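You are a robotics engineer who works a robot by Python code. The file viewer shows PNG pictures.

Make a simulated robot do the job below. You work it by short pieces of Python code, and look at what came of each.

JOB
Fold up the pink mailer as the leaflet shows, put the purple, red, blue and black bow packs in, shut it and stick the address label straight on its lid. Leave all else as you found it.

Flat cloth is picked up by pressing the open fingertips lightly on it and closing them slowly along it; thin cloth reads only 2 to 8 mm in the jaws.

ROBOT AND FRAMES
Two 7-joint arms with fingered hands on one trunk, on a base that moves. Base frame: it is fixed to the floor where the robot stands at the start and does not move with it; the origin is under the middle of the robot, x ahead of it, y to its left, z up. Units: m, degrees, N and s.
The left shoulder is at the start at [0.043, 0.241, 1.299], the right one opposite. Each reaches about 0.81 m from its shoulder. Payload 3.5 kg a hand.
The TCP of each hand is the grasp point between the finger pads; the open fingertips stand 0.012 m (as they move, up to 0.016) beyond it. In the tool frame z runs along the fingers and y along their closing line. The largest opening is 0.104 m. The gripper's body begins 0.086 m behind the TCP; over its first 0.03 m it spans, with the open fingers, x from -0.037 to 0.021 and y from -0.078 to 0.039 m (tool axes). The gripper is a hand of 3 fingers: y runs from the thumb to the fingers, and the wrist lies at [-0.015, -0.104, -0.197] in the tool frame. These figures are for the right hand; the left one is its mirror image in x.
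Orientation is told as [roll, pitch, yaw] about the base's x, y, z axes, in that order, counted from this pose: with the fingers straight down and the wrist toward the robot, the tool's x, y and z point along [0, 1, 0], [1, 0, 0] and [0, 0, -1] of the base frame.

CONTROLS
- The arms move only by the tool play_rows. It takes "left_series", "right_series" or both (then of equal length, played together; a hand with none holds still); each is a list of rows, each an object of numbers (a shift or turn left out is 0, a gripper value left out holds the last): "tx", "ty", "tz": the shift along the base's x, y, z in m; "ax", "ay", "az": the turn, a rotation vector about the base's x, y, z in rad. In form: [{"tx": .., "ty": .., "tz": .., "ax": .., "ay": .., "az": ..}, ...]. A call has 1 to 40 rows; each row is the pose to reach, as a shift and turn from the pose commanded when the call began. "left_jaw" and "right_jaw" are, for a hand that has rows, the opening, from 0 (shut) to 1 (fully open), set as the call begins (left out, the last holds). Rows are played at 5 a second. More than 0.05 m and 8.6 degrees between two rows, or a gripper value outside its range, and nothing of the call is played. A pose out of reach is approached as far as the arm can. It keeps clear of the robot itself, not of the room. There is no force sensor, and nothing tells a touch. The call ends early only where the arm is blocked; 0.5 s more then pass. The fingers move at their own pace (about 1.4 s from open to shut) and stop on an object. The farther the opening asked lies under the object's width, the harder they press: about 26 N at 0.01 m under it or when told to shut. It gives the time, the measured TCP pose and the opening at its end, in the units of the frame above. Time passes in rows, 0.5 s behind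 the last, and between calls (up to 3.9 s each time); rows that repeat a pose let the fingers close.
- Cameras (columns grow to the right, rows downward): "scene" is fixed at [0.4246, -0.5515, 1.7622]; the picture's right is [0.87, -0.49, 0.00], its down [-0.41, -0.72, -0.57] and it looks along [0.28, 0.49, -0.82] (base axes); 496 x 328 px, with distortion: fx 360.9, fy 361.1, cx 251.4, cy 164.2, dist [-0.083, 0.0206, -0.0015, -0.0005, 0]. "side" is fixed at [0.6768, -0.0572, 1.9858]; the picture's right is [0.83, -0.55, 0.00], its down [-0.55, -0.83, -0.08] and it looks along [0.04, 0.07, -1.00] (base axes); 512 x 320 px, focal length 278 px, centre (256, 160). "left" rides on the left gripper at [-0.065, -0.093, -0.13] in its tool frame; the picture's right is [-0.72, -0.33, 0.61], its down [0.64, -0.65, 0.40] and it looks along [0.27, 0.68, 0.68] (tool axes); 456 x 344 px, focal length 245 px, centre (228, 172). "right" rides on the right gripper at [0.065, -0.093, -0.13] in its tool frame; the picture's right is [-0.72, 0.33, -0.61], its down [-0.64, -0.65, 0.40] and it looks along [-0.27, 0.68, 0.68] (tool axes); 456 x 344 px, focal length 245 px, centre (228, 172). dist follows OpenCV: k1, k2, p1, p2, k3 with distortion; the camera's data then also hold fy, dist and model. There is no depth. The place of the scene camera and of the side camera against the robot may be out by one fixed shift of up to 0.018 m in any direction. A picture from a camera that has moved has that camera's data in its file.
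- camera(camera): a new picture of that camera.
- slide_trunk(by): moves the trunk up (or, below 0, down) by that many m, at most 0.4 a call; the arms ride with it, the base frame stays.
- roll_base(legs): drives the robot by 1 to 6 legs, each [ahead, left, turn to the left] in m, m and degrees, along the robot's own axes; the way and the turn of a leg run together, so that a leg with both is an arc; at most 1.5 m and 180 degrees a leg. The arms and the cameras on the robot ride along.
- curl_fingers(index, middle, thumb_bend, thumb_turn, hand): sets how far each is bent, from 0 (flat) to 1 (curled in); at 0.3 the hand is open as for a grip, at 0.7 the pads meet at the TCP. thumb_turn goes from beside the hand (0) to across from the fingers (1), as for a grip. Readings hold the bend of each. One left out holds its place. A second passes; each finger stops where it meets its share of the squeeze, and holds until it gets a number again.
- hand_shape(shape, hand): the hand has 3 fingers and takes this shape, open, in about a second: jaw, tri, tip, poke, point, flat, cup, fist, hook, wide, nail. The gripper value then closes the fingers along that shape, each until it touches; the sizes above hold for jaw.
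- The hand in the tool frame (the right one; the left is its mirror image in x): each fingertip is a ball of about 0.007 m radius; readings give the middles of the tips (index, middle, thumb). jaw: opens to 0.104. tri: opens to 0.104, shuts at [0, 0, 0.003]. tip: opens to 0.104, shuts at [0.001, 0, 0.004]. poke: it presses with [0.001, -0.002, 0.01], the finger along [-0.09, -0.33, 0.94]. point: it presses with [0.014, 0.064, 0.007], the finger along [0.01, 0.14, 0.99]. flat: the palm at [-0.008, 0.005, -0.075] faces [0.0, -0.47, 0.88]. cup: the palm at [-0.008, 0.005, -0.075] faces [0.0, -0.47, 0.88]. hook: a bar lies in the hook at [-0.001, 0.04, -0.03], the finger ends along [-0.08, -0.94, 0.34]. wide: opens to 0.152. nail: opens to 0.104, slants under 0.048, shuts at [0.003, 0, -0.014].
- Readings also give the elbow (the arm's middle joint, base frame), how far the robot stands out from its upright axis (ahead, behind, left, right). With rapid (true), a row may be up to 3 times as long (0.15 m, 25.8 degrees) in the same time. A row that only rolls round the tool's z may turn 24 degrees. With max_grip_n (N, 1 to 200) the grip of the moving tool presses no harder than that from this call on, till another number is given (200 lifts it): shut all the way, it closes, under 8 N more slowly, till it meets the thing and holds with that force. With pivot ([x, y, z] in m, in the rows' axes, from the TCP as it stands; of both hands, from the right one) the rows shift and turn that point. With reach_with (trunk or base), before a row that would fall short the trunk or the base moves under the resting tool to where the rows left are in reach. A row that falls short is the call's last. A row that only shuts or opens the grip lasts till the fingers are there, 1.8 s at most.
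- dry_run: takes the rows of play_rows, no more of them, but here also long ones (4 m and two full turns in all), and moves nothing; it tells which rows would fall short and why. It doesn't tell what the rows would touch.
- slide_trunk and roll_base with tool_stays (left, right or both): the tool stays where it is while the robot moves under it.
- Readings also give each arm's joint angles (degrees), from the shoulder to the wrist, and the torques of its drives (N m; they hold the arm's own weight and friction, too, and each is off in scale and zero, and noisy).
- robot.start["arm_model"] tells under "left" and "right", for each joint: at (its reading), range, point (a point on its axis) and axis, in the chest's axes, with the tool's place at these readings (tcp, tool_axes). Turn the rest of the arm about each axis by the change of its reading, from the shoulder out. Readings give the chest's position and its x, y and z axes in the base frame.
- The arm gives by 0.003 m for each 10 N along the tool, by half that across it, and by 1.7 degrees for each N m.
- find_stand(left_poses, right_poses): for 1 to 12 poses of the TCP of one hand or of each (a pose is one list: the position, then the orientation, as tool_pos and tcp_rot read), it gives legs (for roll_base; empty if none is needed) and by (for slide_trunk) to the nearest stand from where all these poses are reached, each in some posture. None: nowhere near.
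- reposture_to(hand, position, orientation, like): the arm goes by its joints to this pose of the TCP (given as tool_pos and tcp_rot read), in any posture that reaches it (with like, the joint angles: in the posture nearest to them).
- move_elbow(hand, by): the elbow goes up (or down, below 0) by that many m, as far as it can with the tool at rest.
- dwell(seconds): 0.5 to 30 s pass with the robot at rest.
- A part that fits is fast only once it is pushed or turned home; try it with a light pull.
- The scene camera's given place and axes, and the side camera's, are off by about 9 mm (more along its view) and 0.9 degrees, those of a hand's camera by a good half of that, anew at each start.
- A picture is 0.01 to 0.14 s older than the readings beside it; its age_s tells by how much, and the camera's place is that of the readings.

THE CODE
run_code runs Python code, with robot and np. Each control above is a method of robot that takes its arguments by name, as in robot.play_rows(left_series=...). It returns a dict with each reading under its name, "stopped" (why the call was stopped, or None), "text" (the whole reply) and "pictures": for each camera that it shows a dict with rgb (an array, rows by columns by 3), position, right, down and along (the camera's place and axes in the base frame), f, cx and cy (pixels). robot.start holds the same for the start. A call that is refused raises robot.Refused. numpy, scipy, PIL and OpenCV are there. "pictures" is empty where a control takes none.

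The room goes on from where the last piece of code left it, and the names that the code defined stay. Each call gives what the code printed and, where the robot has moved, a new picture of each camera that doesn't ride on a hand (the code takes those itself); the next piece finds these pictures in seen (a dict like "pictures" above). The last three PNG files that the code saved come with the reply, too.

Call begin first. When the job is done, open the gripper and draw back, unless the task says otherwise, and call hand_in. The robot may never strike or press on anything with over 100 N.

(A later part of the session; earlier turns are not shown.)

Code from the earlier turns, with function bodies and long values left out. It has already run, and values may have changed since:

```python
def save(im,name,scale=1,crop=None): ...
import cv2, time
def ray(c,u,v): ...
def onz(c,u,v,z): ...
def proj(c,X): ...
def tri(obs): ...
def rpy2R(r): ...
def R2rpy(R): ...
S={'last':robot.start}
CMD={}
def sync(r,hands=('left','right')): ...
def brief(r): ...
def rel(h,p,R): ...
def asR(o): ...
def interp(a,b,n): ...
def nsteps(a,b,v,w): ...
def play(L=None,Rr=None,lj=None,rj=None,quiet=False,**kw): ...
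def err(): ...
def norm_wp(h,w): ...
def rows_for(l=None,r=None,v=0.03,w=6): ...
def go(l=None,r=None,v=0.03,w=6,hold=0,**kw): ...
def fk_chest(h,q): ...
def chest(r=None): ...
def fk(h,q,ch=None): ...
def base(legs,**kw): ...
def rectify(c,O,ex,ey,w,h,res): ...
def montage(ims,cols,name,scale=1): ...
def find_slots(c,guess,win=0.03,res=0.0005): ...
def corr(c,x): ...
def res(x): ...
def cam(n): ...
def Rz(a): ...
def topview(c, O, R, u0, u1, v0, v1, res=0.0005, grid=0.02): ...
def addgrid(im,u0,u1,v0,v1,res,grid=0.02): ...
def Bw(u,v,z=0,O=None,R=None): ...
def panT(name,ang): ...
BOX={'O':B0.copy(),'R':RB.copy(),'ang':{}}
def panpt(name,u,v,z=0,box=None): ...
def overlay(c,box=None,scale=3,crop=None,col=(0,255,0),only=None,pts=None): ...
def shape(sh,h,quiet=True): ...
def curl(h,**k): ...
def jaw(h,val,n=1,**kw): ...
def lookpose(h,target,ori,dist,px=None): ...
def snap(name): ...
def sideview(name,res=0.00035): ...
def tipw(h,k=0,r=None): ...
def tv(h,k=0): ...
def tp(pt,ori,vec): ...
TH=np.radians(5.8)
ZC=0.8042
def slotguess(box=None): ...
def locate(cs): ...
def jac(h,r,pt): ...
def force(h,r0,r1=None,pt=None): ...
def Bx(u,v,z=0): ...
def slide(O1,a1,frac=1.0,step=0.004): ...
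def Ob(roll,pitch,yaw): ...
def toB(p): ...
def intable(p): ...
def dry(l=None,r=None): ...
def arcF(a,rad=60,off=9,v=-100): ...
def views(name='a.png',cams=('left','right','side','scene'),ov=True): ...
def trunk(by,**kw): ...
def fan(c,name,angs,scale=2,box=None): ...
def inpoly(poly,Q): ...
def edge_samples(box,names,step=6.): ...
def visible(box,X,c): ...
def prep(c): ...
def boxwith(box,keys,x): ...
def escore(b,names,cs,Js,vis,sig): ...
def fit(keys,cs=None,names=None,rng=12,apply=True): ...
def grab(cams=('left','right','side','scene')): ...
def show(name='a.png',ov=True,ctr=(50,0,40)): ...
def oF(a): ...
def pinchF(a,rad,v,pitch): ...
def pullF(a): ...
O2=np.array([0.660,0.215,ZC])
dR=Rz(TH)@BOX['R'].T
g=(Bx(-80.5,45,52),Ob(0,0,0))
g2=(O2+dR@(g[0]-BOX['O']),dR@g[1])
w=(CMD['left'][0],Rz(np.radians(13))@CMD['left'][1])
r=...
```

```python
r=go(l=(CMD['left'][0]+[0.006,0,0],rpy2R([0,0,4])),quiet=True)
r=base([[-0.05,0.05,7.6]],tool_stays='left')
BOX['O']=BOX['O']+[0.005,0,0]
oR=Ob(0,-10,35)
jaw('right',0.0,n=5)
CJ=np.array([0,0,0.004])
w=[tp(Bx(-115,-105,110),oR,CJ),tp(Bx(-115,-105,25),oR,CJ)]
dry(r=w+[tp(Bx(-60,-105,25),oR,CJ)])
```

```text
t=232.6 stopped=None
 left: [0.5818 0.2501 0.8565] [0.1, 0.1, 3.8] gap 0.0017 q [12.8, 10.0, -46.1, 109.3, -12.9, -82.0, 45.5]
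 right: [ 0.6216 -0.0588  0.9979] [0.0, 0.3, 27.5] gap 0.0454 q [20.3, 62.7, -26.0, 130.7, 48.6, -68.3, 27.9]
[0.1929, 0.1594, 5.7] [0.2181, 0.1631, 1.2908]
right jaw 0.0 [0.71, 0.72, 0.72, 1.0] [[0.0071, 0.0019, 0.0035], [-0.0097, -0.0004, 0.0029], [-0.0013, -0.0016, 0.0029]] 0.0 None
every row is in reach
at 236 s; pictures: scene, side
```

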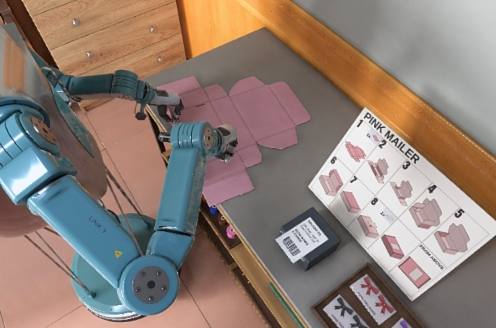

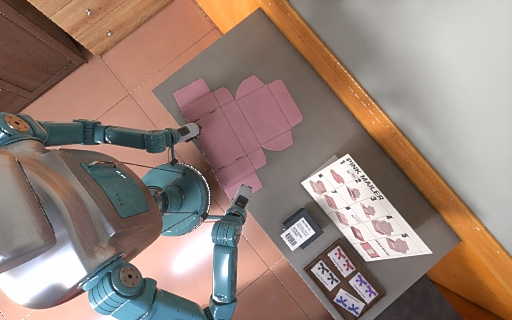

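```python
grab();fit(['yaw','v','u','front'],rng=8)
r=go(r=[tp(Bx(-140,-105,120),oR,CJ),tp(Bx(-140,-105,14),oR,CJ)],v=0.025,quiet=True)
r=go(r=tp(Bx(-96,-105,14),oR,CJ),v=0.005)
gp=CMD['left'][0].copy();gp[2]=ZC;off=toB(gp)/1000;BOX['R']=Rz(np.radians(3));BOX['O']=gp-BOX['R']@off
grab();fit(['yaw','v','u','front'],rng=14);show()
```

```text
fit [0.648  0.2006 0.8042] -4.3 {'front': 92.8}
t=240.8 stopped=None
 left: [0.5818 0.2502 0.8567] [0.1, 0.1, 4.0] gap 0.0008 q [12.8, 9.9, -46.1, 109.2, -13.0, -82.1, 45.6]
 right: [0.5437 0.1027 0.8241] [0.1, -10.0, 31.1] gap 0.0 q [4.7, 34.6, -52.0, 117.6, -8.3, -51.1, 42.3]
 err left [0.  0.1 0.2] [-0.  -0.   0.2] err right [-0.1 -0.   2. ] [0.1 0.1 0.3]
fit [0.651  0.2072 0.8042] 0.1 {'front': 95.8}
at 241 s; pictures: scene, side, a.png
```

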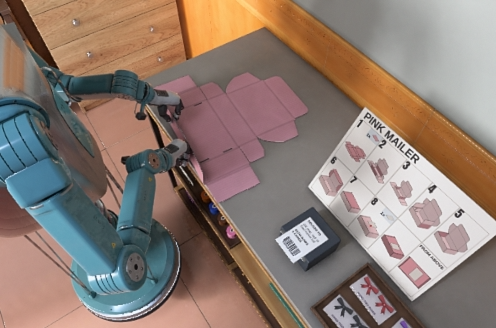

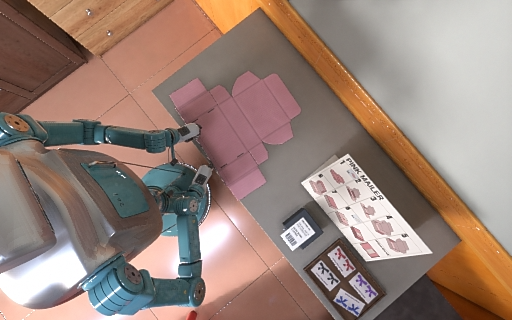

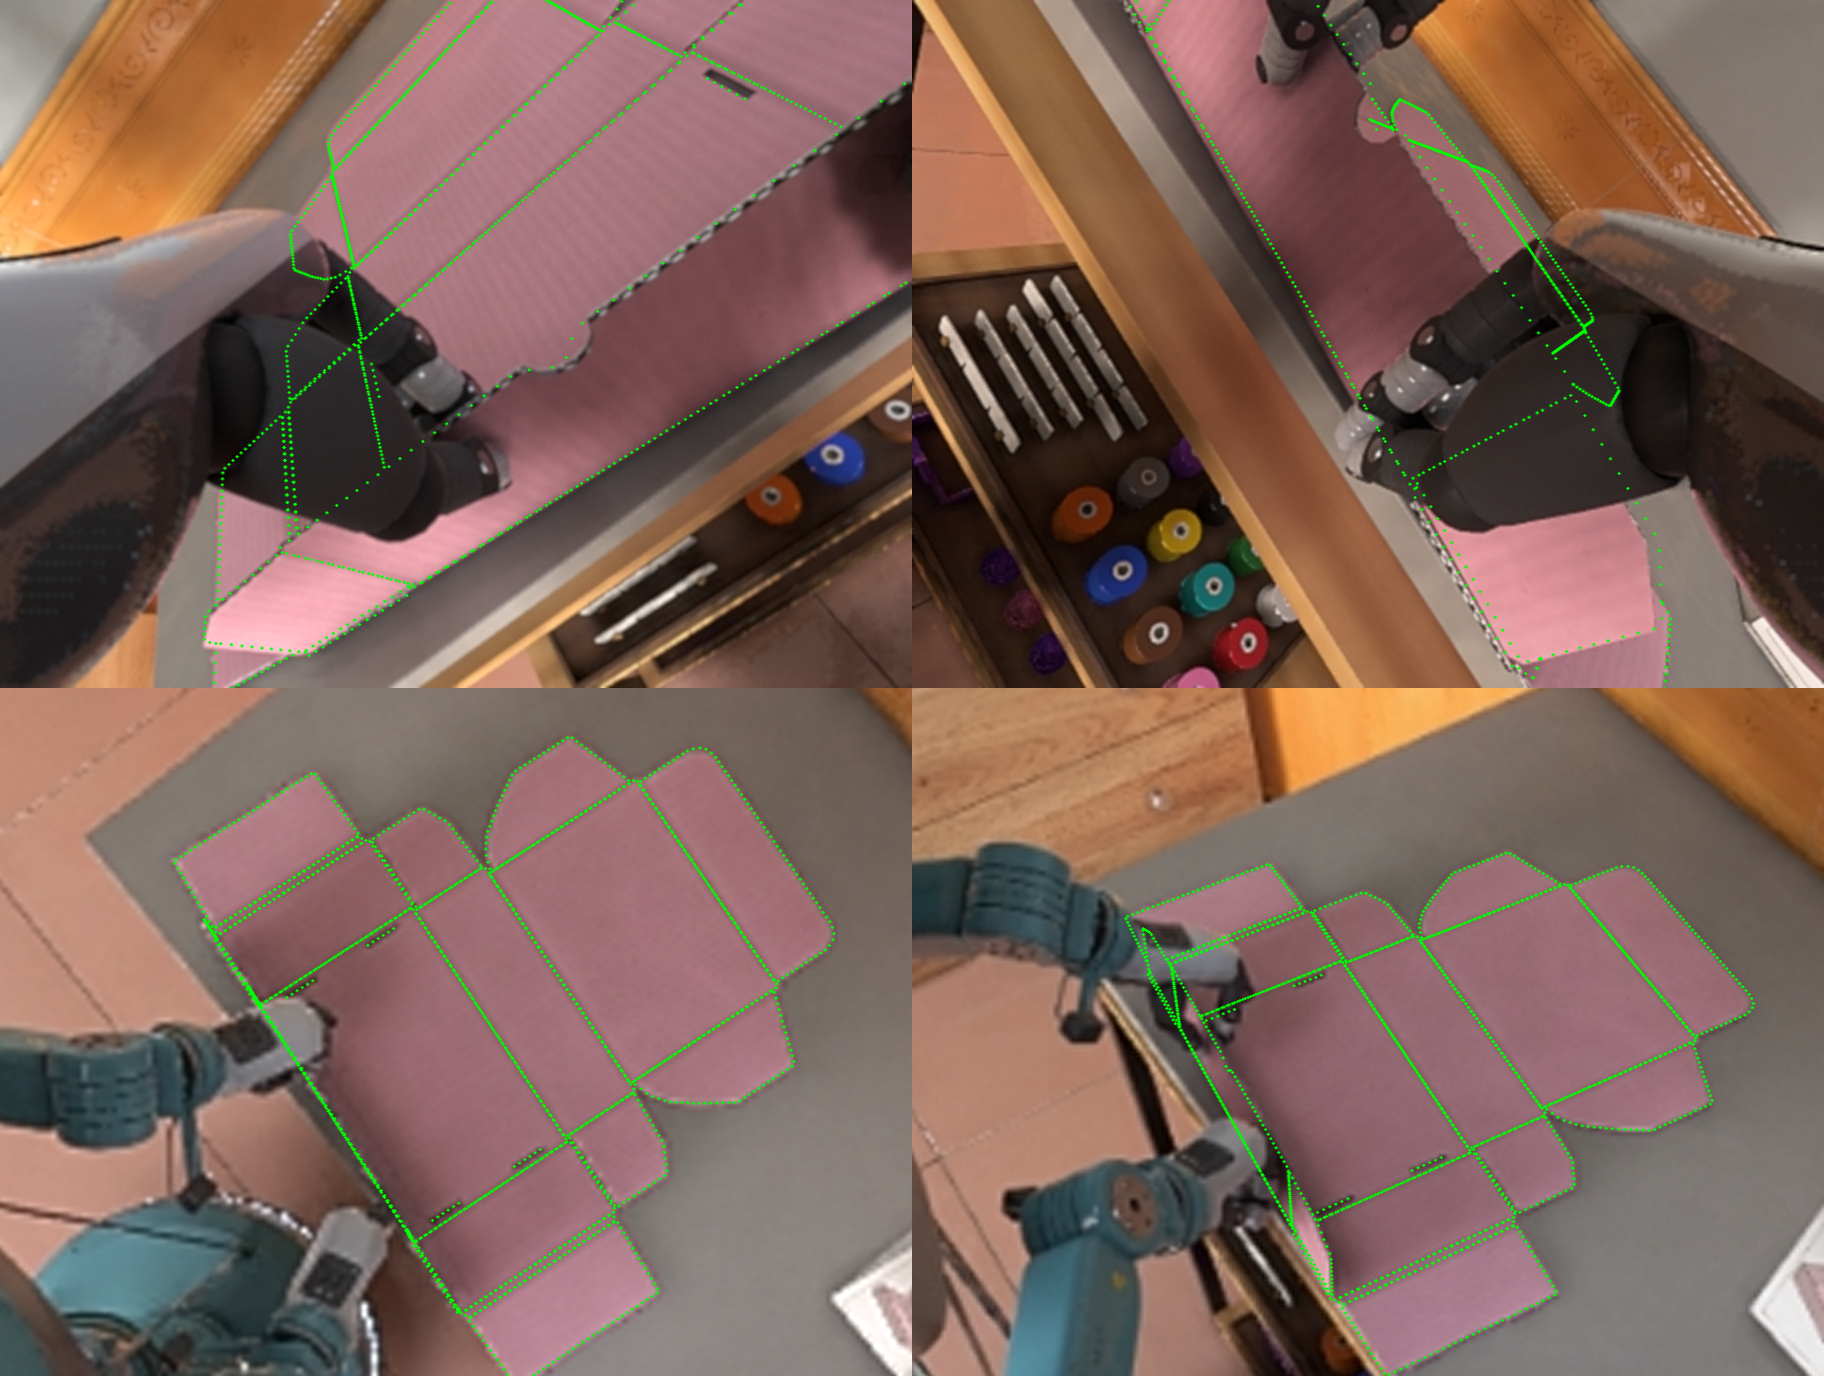

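```python
r=go(r=(CMD['right'][0]+[0.019,0,0],None),l=(CMD['left'][0]+[0.003,0,0],None),v=0.004)
r=go(r=[(CMD['right'][0]+[-0.02,-0.005,0],None),(CMD['right'][0]+[-0.02,-0.02,0.12],None)],lj=0.4,l=(None,None),v=0.015,quiet=True)
jaw('left',0.4,n=2,max_grip_n=200)
r=go(l=(CMD['left'][0]+[0,0,0.10],None),r=([0.66,-0.03,0.98],[0,0,40]),v=0.02,quiet=True)
r=go(l=([0.64,0.40,0.98],[0,0,-30]),lj=0.8,r=(None,None),rj=0.8,quiet=True)
BOX['R']=Rz(np.radians(5.5));BOX['O']=np.array([0.657,0.215,ZC]);BOX['ang']={'front':91}
grab();fit(['yaw','v','u','front'],rng=10);show()
```

```text
t=242.3 stopped=None
 left: [0.5853 0.2503 0.8565] [0.1, 0.1, 4.1] gap 0.0 q [15.4, 11.7, -48.7, 108.6, -11.2, -82.6, 48.6]
 right: [0.5621 0.1032 0.8236] [0.0, -10.1, 31.1] gap 0.0 q [7.7, 34.1, -51.7, 115.0, -5.2, -50.3, 41.0]
 err left [0.5 0.2 0. ] [0.  0.  0.3] err right [-0.7  0.5  1.5] [ 0.1 -0.1  0.3]
left jaw 0.4 [0.54, 0.54, 0.54, 1.0] [[-0.0054, 0.0275, 0.0034], [0.0111, 0.0277, 0.0041], [0.0003, -0.029, 0.002]] 0.0409 None
fit [0.6561 0.2139 0.8042] 6.8 {'front': 97.5}
at 249 s; pictures: scene, side, a.png
```

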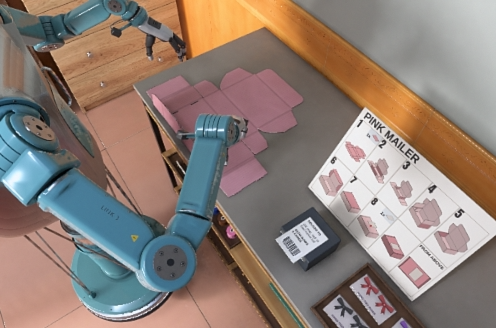

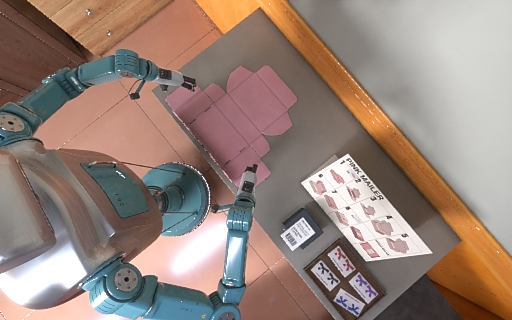

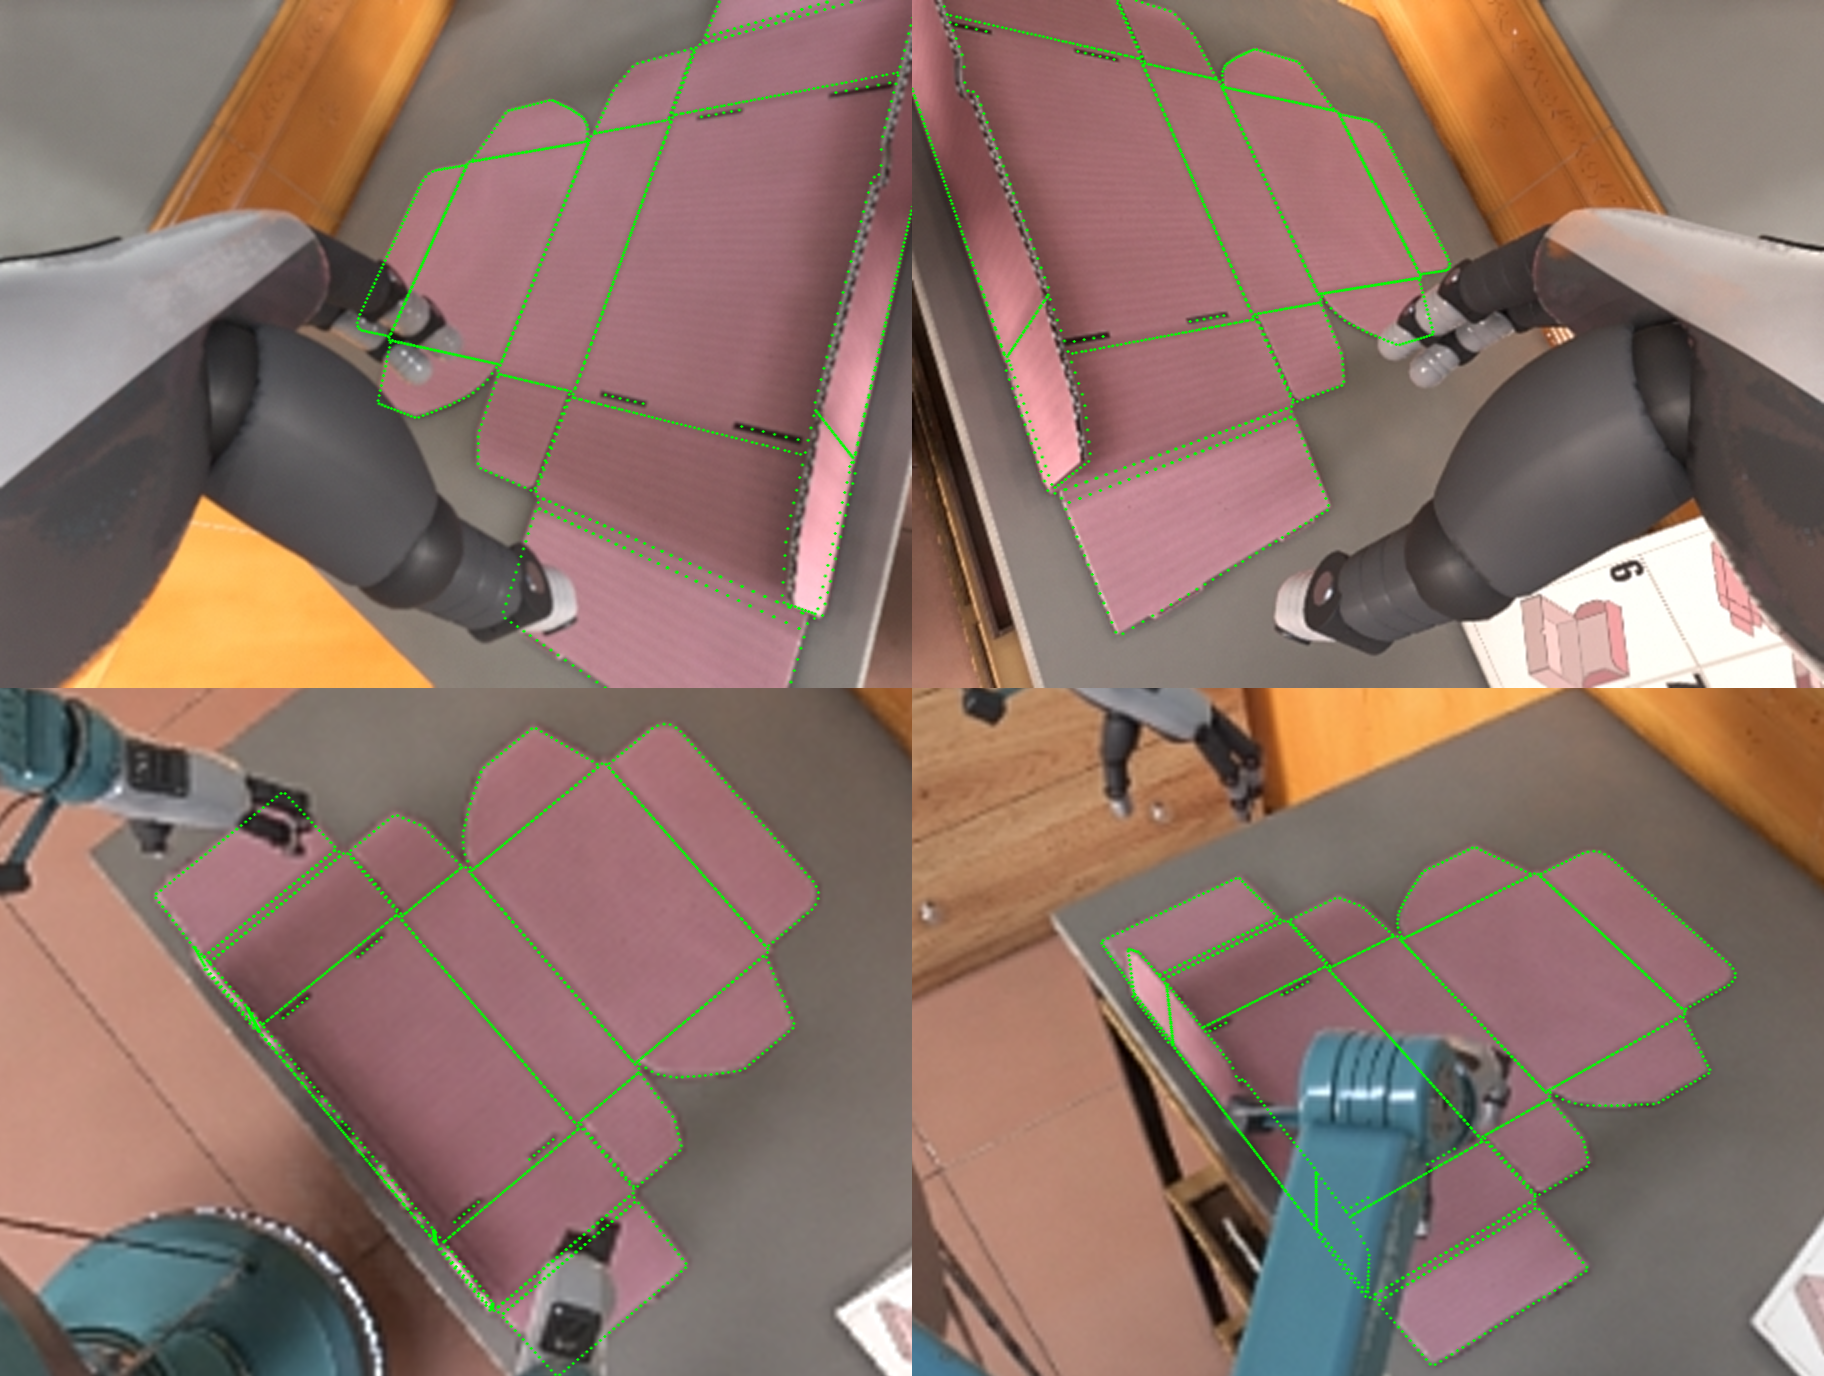

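```python
BOX['ang']={'front':95}
ZT=ZC-0.003
r=base([[0.08,0.0,0]]);trunk(-0.06)
shape('nail','right');robot.dwell(seconds=1.0);jaw('right',0.42,n=4)
curl('right',index=0.0);r=robot.dwell(seconds=2);S['last']=r;print(r['right_fingertips'])
TT=tv('right',2)
oR=Ob(0,2,56)
nin=np.array([0.535,0.845]);e0=np.array([205,-167.5])
def wingpt(d,z): return Bx(*(e0+nin*d),z)
dry(l=[(Bx(45,0,60),Ob(0,0,-70)),(Bx(45,0,5),None)],r=[tp(wingpt(-25,60),oR,TT),tp(wingpt(-25,6),oR,TT),tp(wingpt(15,6),oR,TT),tp(Bx(170,-150,100),Ob(0,-10,56),TT)])
```

```text
t=251.0 stopped=None
 left: [0.7186 0.4085 0.9807] [0.0, -0.1, -30.0] gap 0.0848 q [29.0, 36.0, -25.2, 113.5, 46.2, -78.8, 1.9]
 right: [ 0.7395 -0.0204  0.9814] [0.0, -0.3, 39.8] gap 0.0838 q [33.5, 56.9, -38.3, 118.0, 55.8, -62.9, 11.5]
[0.2755, 0.1694, 5.8] [0.2959, 0.1728, 1.2927]
t=252.3 stopped=None
 left: [0.7194 0.4069 0.9216] [0.0, -0.1, -30.0] gap 0.0848 q [31.7, 41.0, -29.3, 116.8, 47.7, -75.8, 6.7]
 right: [ 0.7399 -0.0216  0.9223] [0.0, -0.2, 39.8] gap 0.0838 q [31.2, 56.9, -34.0, 121.0, 54.8, -64.5, 11.7]
[0.3089, 0.1733, 1.2327] [0.9894, 0.0984, -0.1065]
right nail [0.32, 0.92, 0.33, 0.97] [[0.0005, 0.0577, 0.0015], [-0.009, -0.003, -0.0459], [0.0001, -0.0603, 0.0005]] 0.0922 None
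right jaw 0.42 [0.62, 0.93, 0.41, 1.0] [[0.0014, 0.0287, -0.0142], [-0.0087, -0.0039, -0.0469], [0.0004, -0.0287, -0.0153]] 0.0434 None
right {'index': 0.0} [0.35, 0.93, 0.41, 1.0] [[0.0094, 0.0569, -0.0084], [-0.0087, -0.0039, -0.0469], [0.0004, -0.0287, -0.0153]] 0.0723 None
[[0.0125, 0.0968, -0.0244], [-0.0087, -0.0039, -0.0469], [0.0004, -0.0287, -0.0153]]
every row is in reach
at 259 s; pictures: scene, side
```

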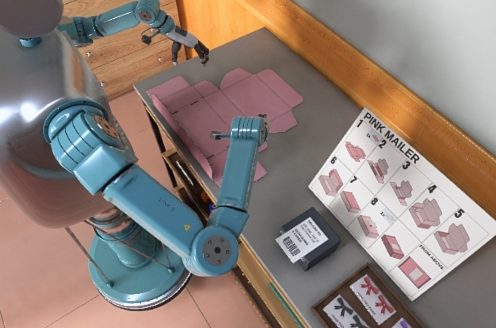

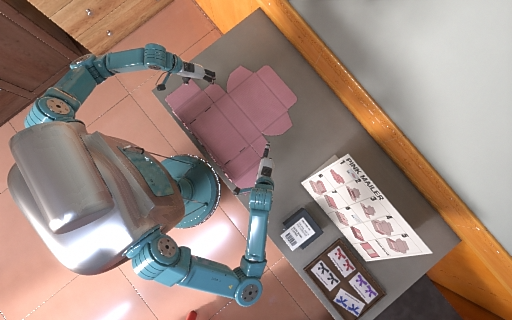

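```python
r=go(l=[(Bx(40,60,115),Ob(0,0,-55)),(Bx(48,0,60),Ob(0,0,-75)),(Bx(48,0,18),None)],r=[tp(wingpt(-25,100),oR,TT),tp(wingpt(-25,50),oR,TT),tp(wingpt(-25,14),oR,TT)],v=0.025,hold=2);r0=r
r=go(l=(Bx(48,0,6),None),v=0.005,quiet=True);print(force('left',r0,pt=CMD['left'][0]))
for z in(10,8,7,6,5,4):
    r=go(r=tp(wingpt(-25,z),oR,TT),hold=1,quiet=True);f=force('right',r0,pt=tipw('right',2));print(z,f,np.round(toB(tipw('right',2)),1),r['right_fingertips'][2])
    if f[2]>1.8: break
grab();show(ov=False)
```

```text
t=262.5 stopped=None
 left: [0.7035 0.2217 0.8212] [-0.2, 0.0, -68.2] gap 0.0848 q [38.8, 19.1, -52.0, 93.9, 52.1, -65.7, -25.0]
 right: [0.8811 0.0765 0.801 ] [-0.3, 1.9, 62.8] gap 0.1112 q [54.8, 18.4, -45.8, 50.8, 68.1, -57.4, -46.5]
 err left [-0.3  2.1 -1. ] [-0.1  0.2  0. ] err right [-0.9  2.4 -0.9] [-0.  -0.3  0. ]
[-1.3  1.6  9.3]
10 [ 0.6  0.3 -1. ] [ 192.6 -186.8    9.8] [0.0004, -0.0287, -0.0153]
8 [ 0.6  0.1 -0.7] [ 192.5 -187.1    8.1] [0.0004, -0.0287, -0.0153]
7 [ 0.4 -0.1 -0.5] [ 192.4 -187.9    6.3] [0.0004, -0.0287, -0.0153]
6 [ 0.4 -0.1 -0.7] [ 192.8 -187.6    5.7] [0.0004, -0.0287, -0.0153]
5 [ 0.3  0.5 -0.7] [ 191.5 -188.3    4.9] [0.0004, -0.0287, -0.0153]
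4 [-0.6 -0.5  4.9] [ 192.1 -186.8    4.2] [0.0004, -0.0287, -0.0153]
at 269 s; pictures: scene, side, a.png
```

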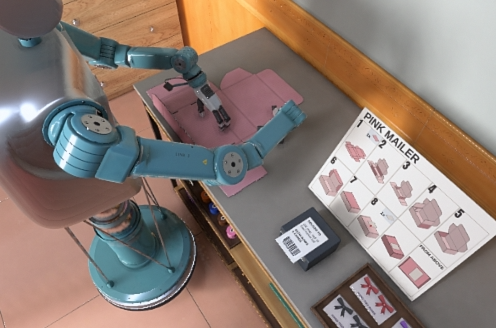

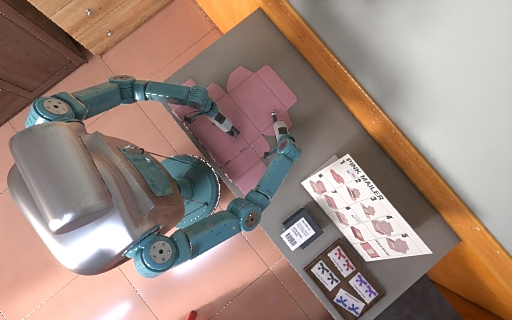

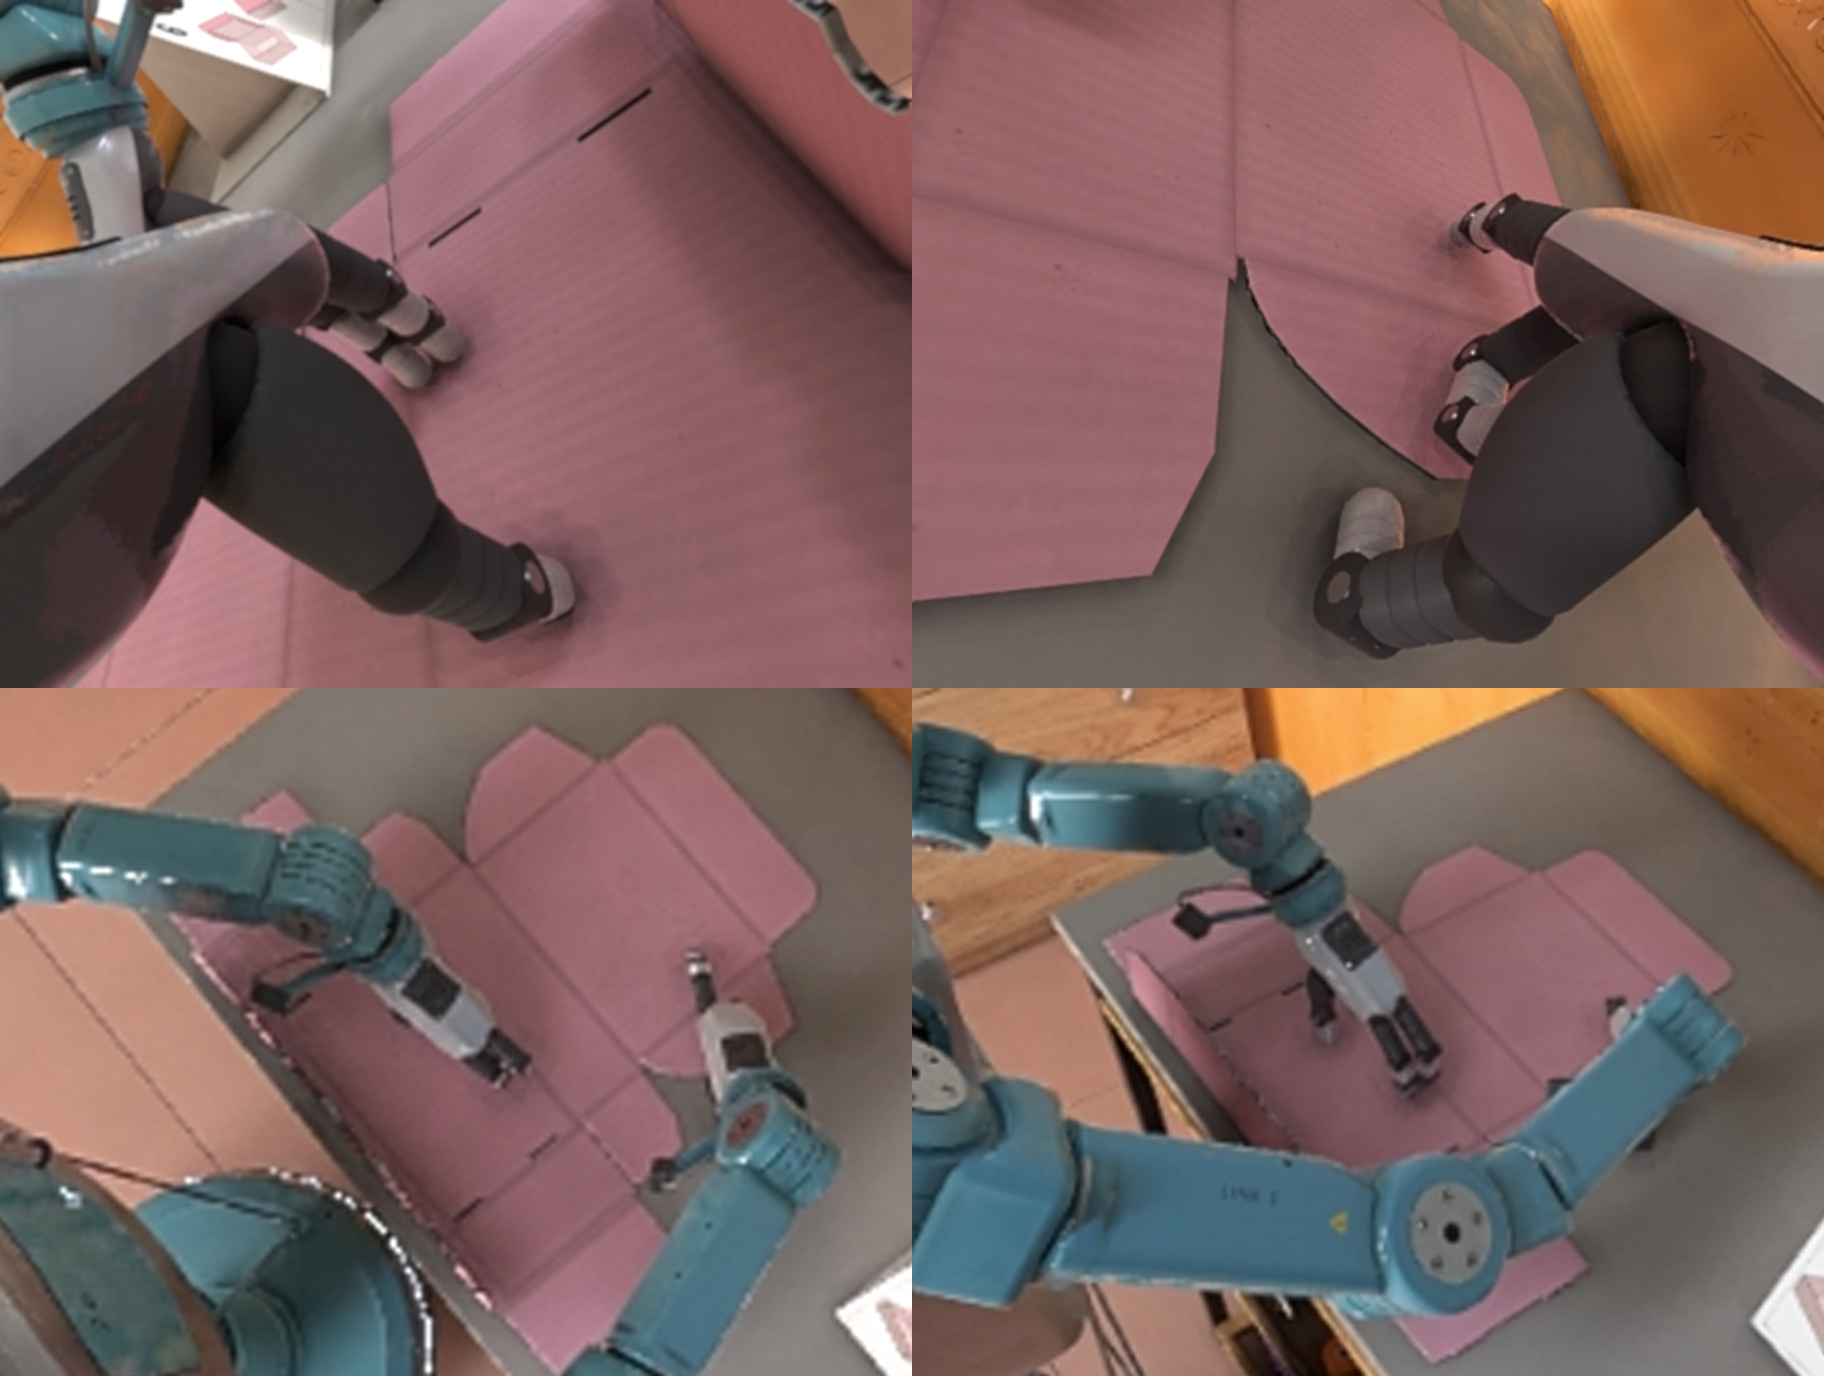

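```python
r=go(r=tp(wingpt(-25,45),oR,TT),quiet=True)
curl('right',index=0.93);r=robot.dwell(seconds=3);S['last']=r;print(r['right_fingertips'])
TT=tv('right',2);oR=Ob(0,6,56)
r=go(r=tp(wingpt(-22,12),oR,TT),v=0.02,hold=2,quiet=True);r0=r
for z in(8,6,5,4,3,2):
    r=go(r=tp(wingpt(-22,z),oR,TT),hold=1,quiet=True);f=force('right',r0,pt=tipw('right',2));print(z,f,np.round(toB(tipw('right',2)),1),r['right_fingertips'][2])
    if f[2]>1.8: break
zc=z
grab();show(ov=False)
```

```text
right {'index': 0.93} [0.72, 0.93, 0.41, 1.0] [[0.0076, 0.0096, -0.0054], [-0.0087, -0.0039, -0.0469], [0.0004, -0.0287, -0.0153]] 0.0266 None
[[0.0048, -0.0142, -0.0453], [-0.0087, -0.0039, -0.0469], [0.0004, -0.0287, -0.0153]]
8 [ 0.2 -0.1 -1. ] [ 194.  -184.7    7.1] [0.0004, -0.0287, -0.0153]
6 [-0.4 -0.5  0.5] [ 192.2 -185.     5.5] [0.0004, -0.0287, -0.0153]
5 [1.8 1.  0.2] [ 192.6 -184.6    5. ] [0.0004, -0.0287, -0.0153]
4 [1.1 0.5 1.1] [ 192.5 -184.8    5.1] [0.0004, -0.0287, -0.0153]
3 [-0.3  0.8  3.1] [ 193.3 -185.     6. ] [0.0004, -0.0287, -0.0153]
at 279 s; pictures: scene, side, a.png
```

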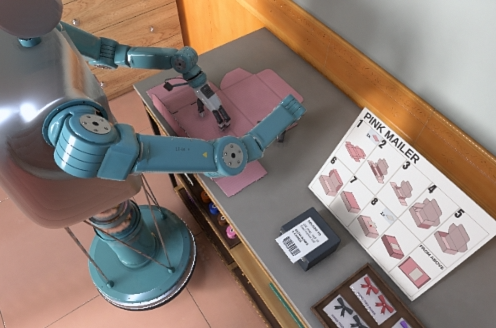

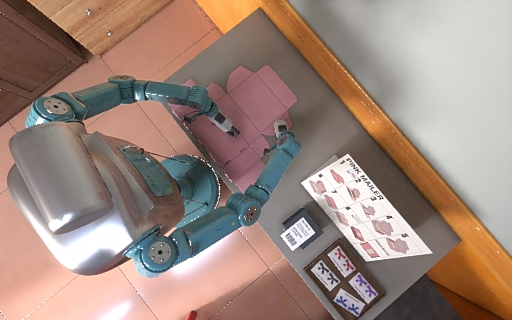

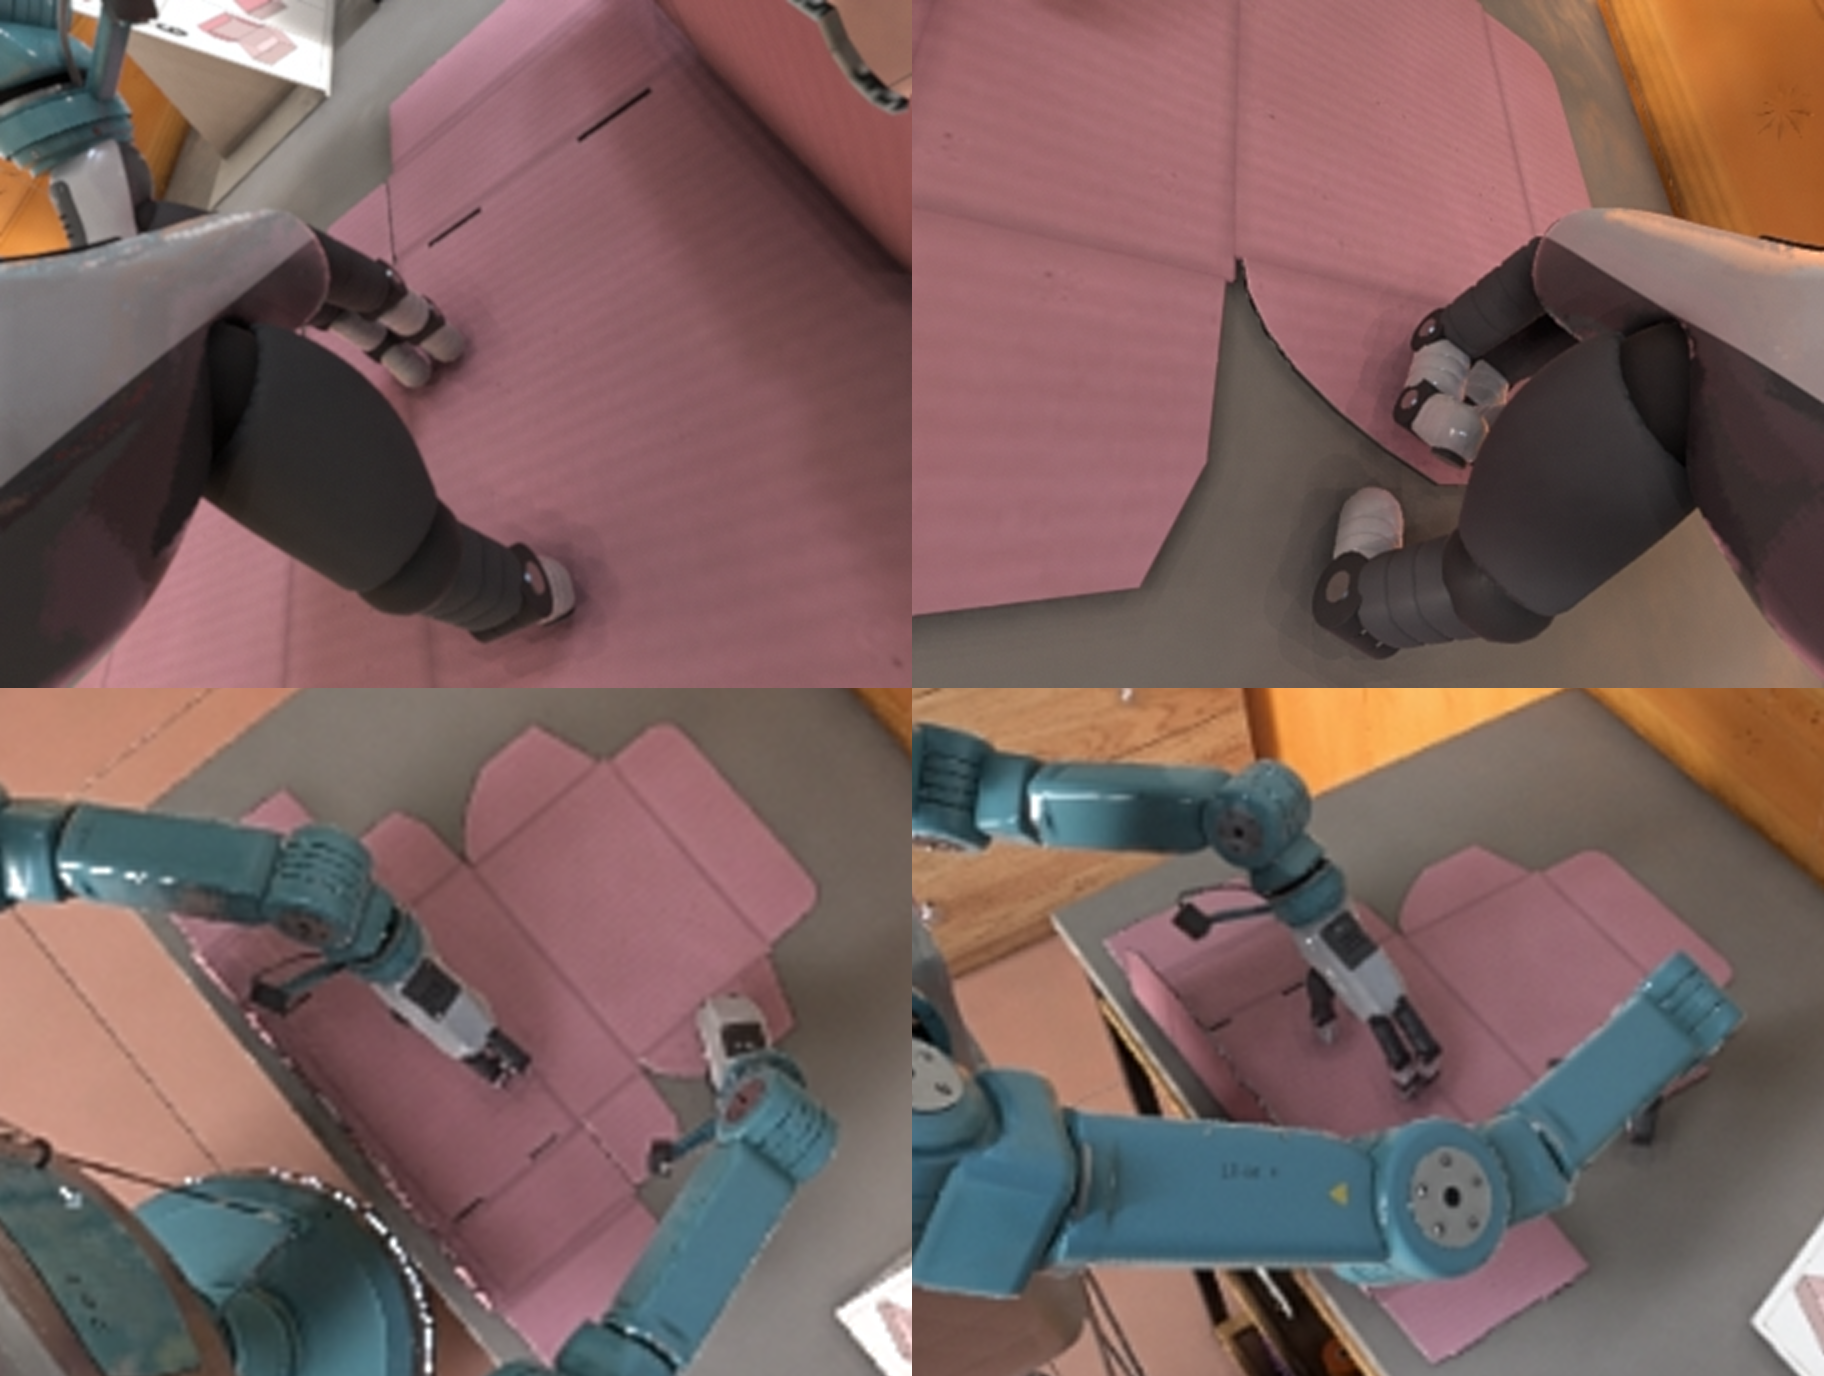

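```python
ims=[]
for d in(-16,-12,-9,-6,-3,0):
    r=go(r=tp(wingpt(d,3.5),oR,TT),v=0.003,hold=1,quiet=True);f=force('right',r0,pt=tipw('right',2));tb=toB(tipw('right',2));print(d,f,round((tb[:2]-e0)@nin,1),round(tb[2],1),r['right_fingertips'][2])
    c=cam('right');ims.append(cv2.resize(c['rgb'][190:310,160:320],None,fx=4,fy=4,interpolation=cv2.INTER_CUBIC))
    if np.hypot(f[0],f[1])>6: break
montage(ims,3,'a.png')
```

```text
-16 [-0.5 -2.   4.1] -18.8 4.5 [0.0006, -0.0301, -0.0148]
-12 [-1.2 -2.2  5. ] -13.8 4.4 [0.0006, -0.0301, -0.0148]
-9 [-0.9 -2.   4.7] -10.3 4.5 [0.0006, -0.0301, -0.0148]
-6 [-1.  -1.9  4.2] -6.8 5.3 [0.0006, -0.0301, -0.0148]
-3 [-1.9 -2.3  4.6] -4.8 4.5 [0.0006, -0.0301, -0.0148]
0 [-1.5 -4.6  5.3] -3.1 5.4 [0.0006, -0.0301, -0.0148]
at 284 s; pictures: scene, side, a.png
```

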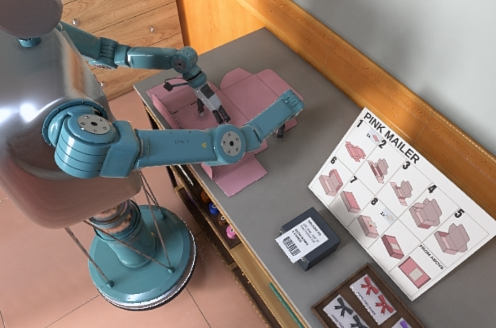

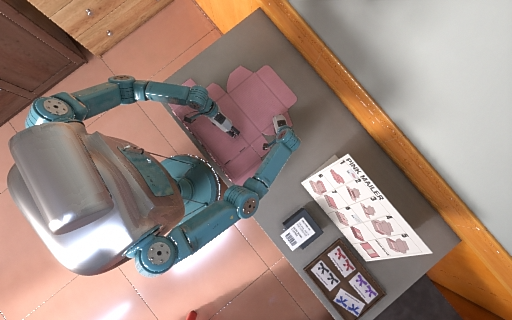

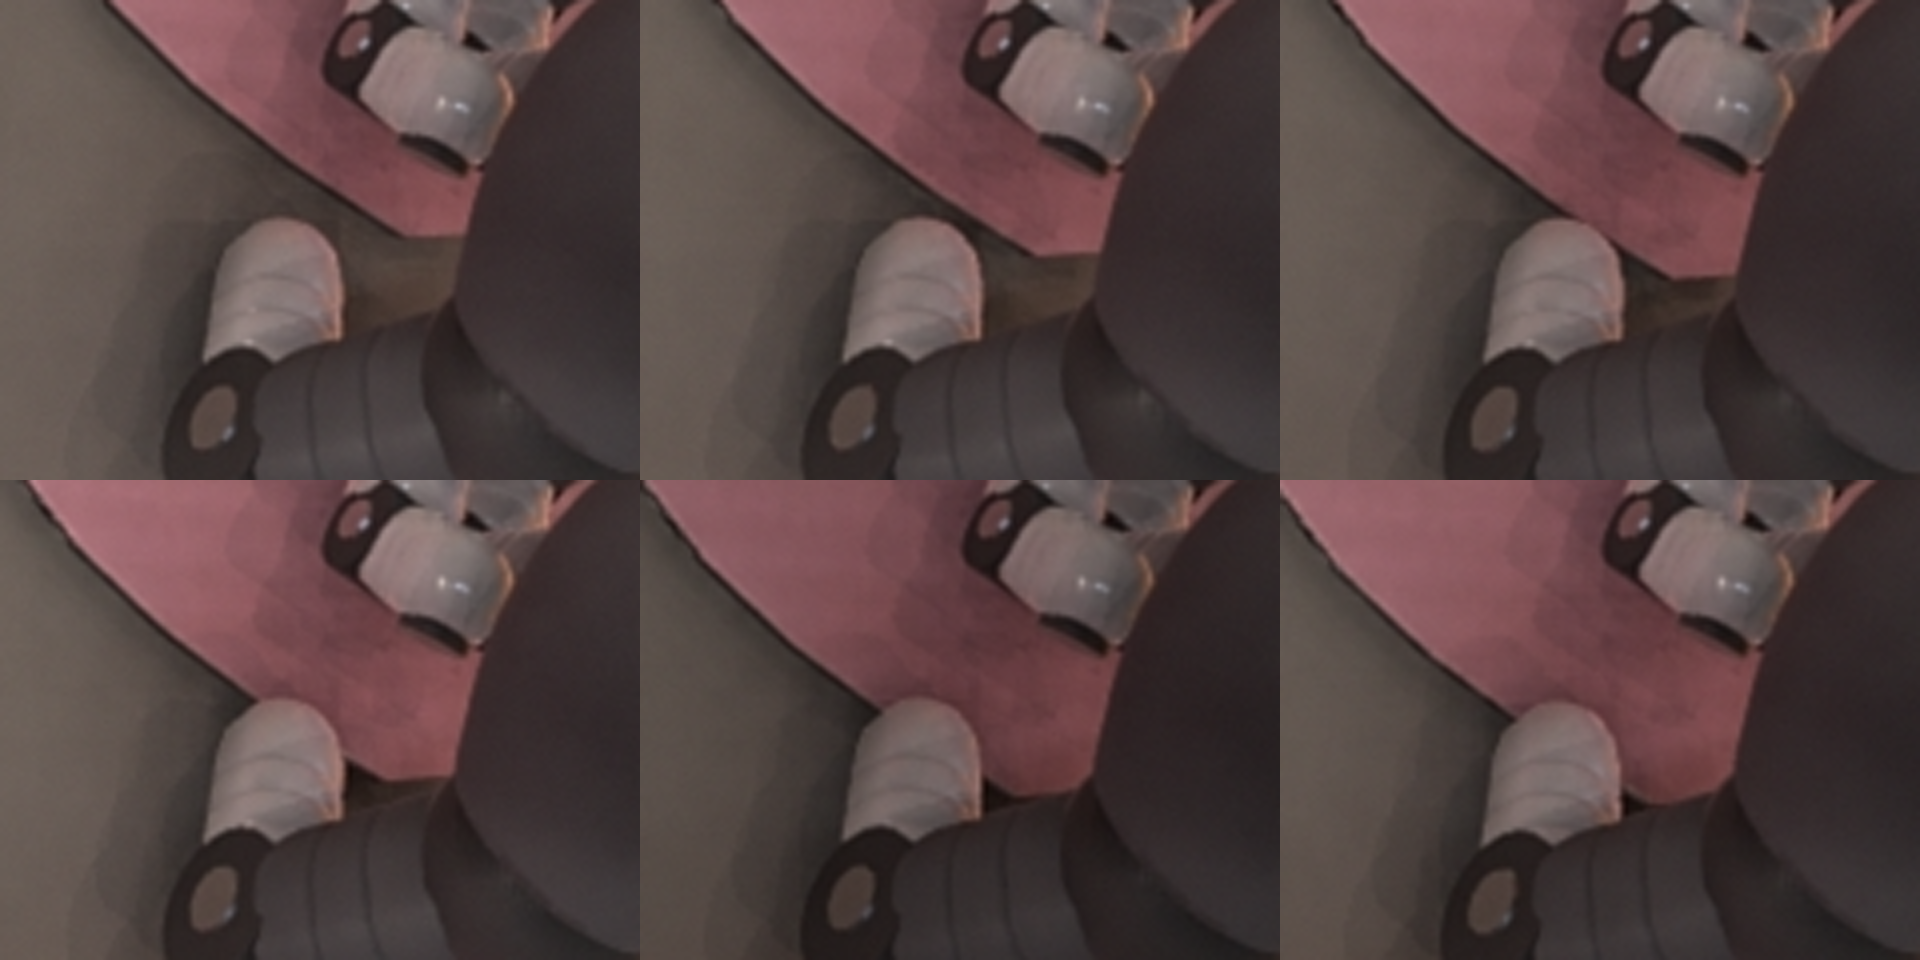

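```python
ims=[]
for d,z in((0.5,6),(1,10),(1.5,16)):
    r=go(r=tp(wingpt(d,z),oR,TT),v=0.002,hold=1,quiet=True);f=force('right',r0,pt=tipw('right',2));tb=toB(tipw('right',2));print(d,f,round((tb[:2]-e0)@nin,1),round(tb[2],1),r['right_fingertips'][2])
    c=cam('right');ims.append(cv2.resize(c['rgb'][130:310,80:320],None,fx=3,fy=3,interpolation=cv2.INTER_CUBIC))
montage(ims,2,'b.png');grab();show()
```

```text
0.5 [-1.3 -3.8  1.4] -1.7 4.3 [0.0006, -0.0301, -0.0148]
1 [ 0.4 -2.  -2.7] -0.8 7.9 [0.0006, -0.0301, -0.0148]
1.5 [ 0.8  0.5 -1.7] 0.8 14.7 [0.0006, -0.0301, -0.0148]
at 287 s; pictures: scene, side, b.png, a.png
```

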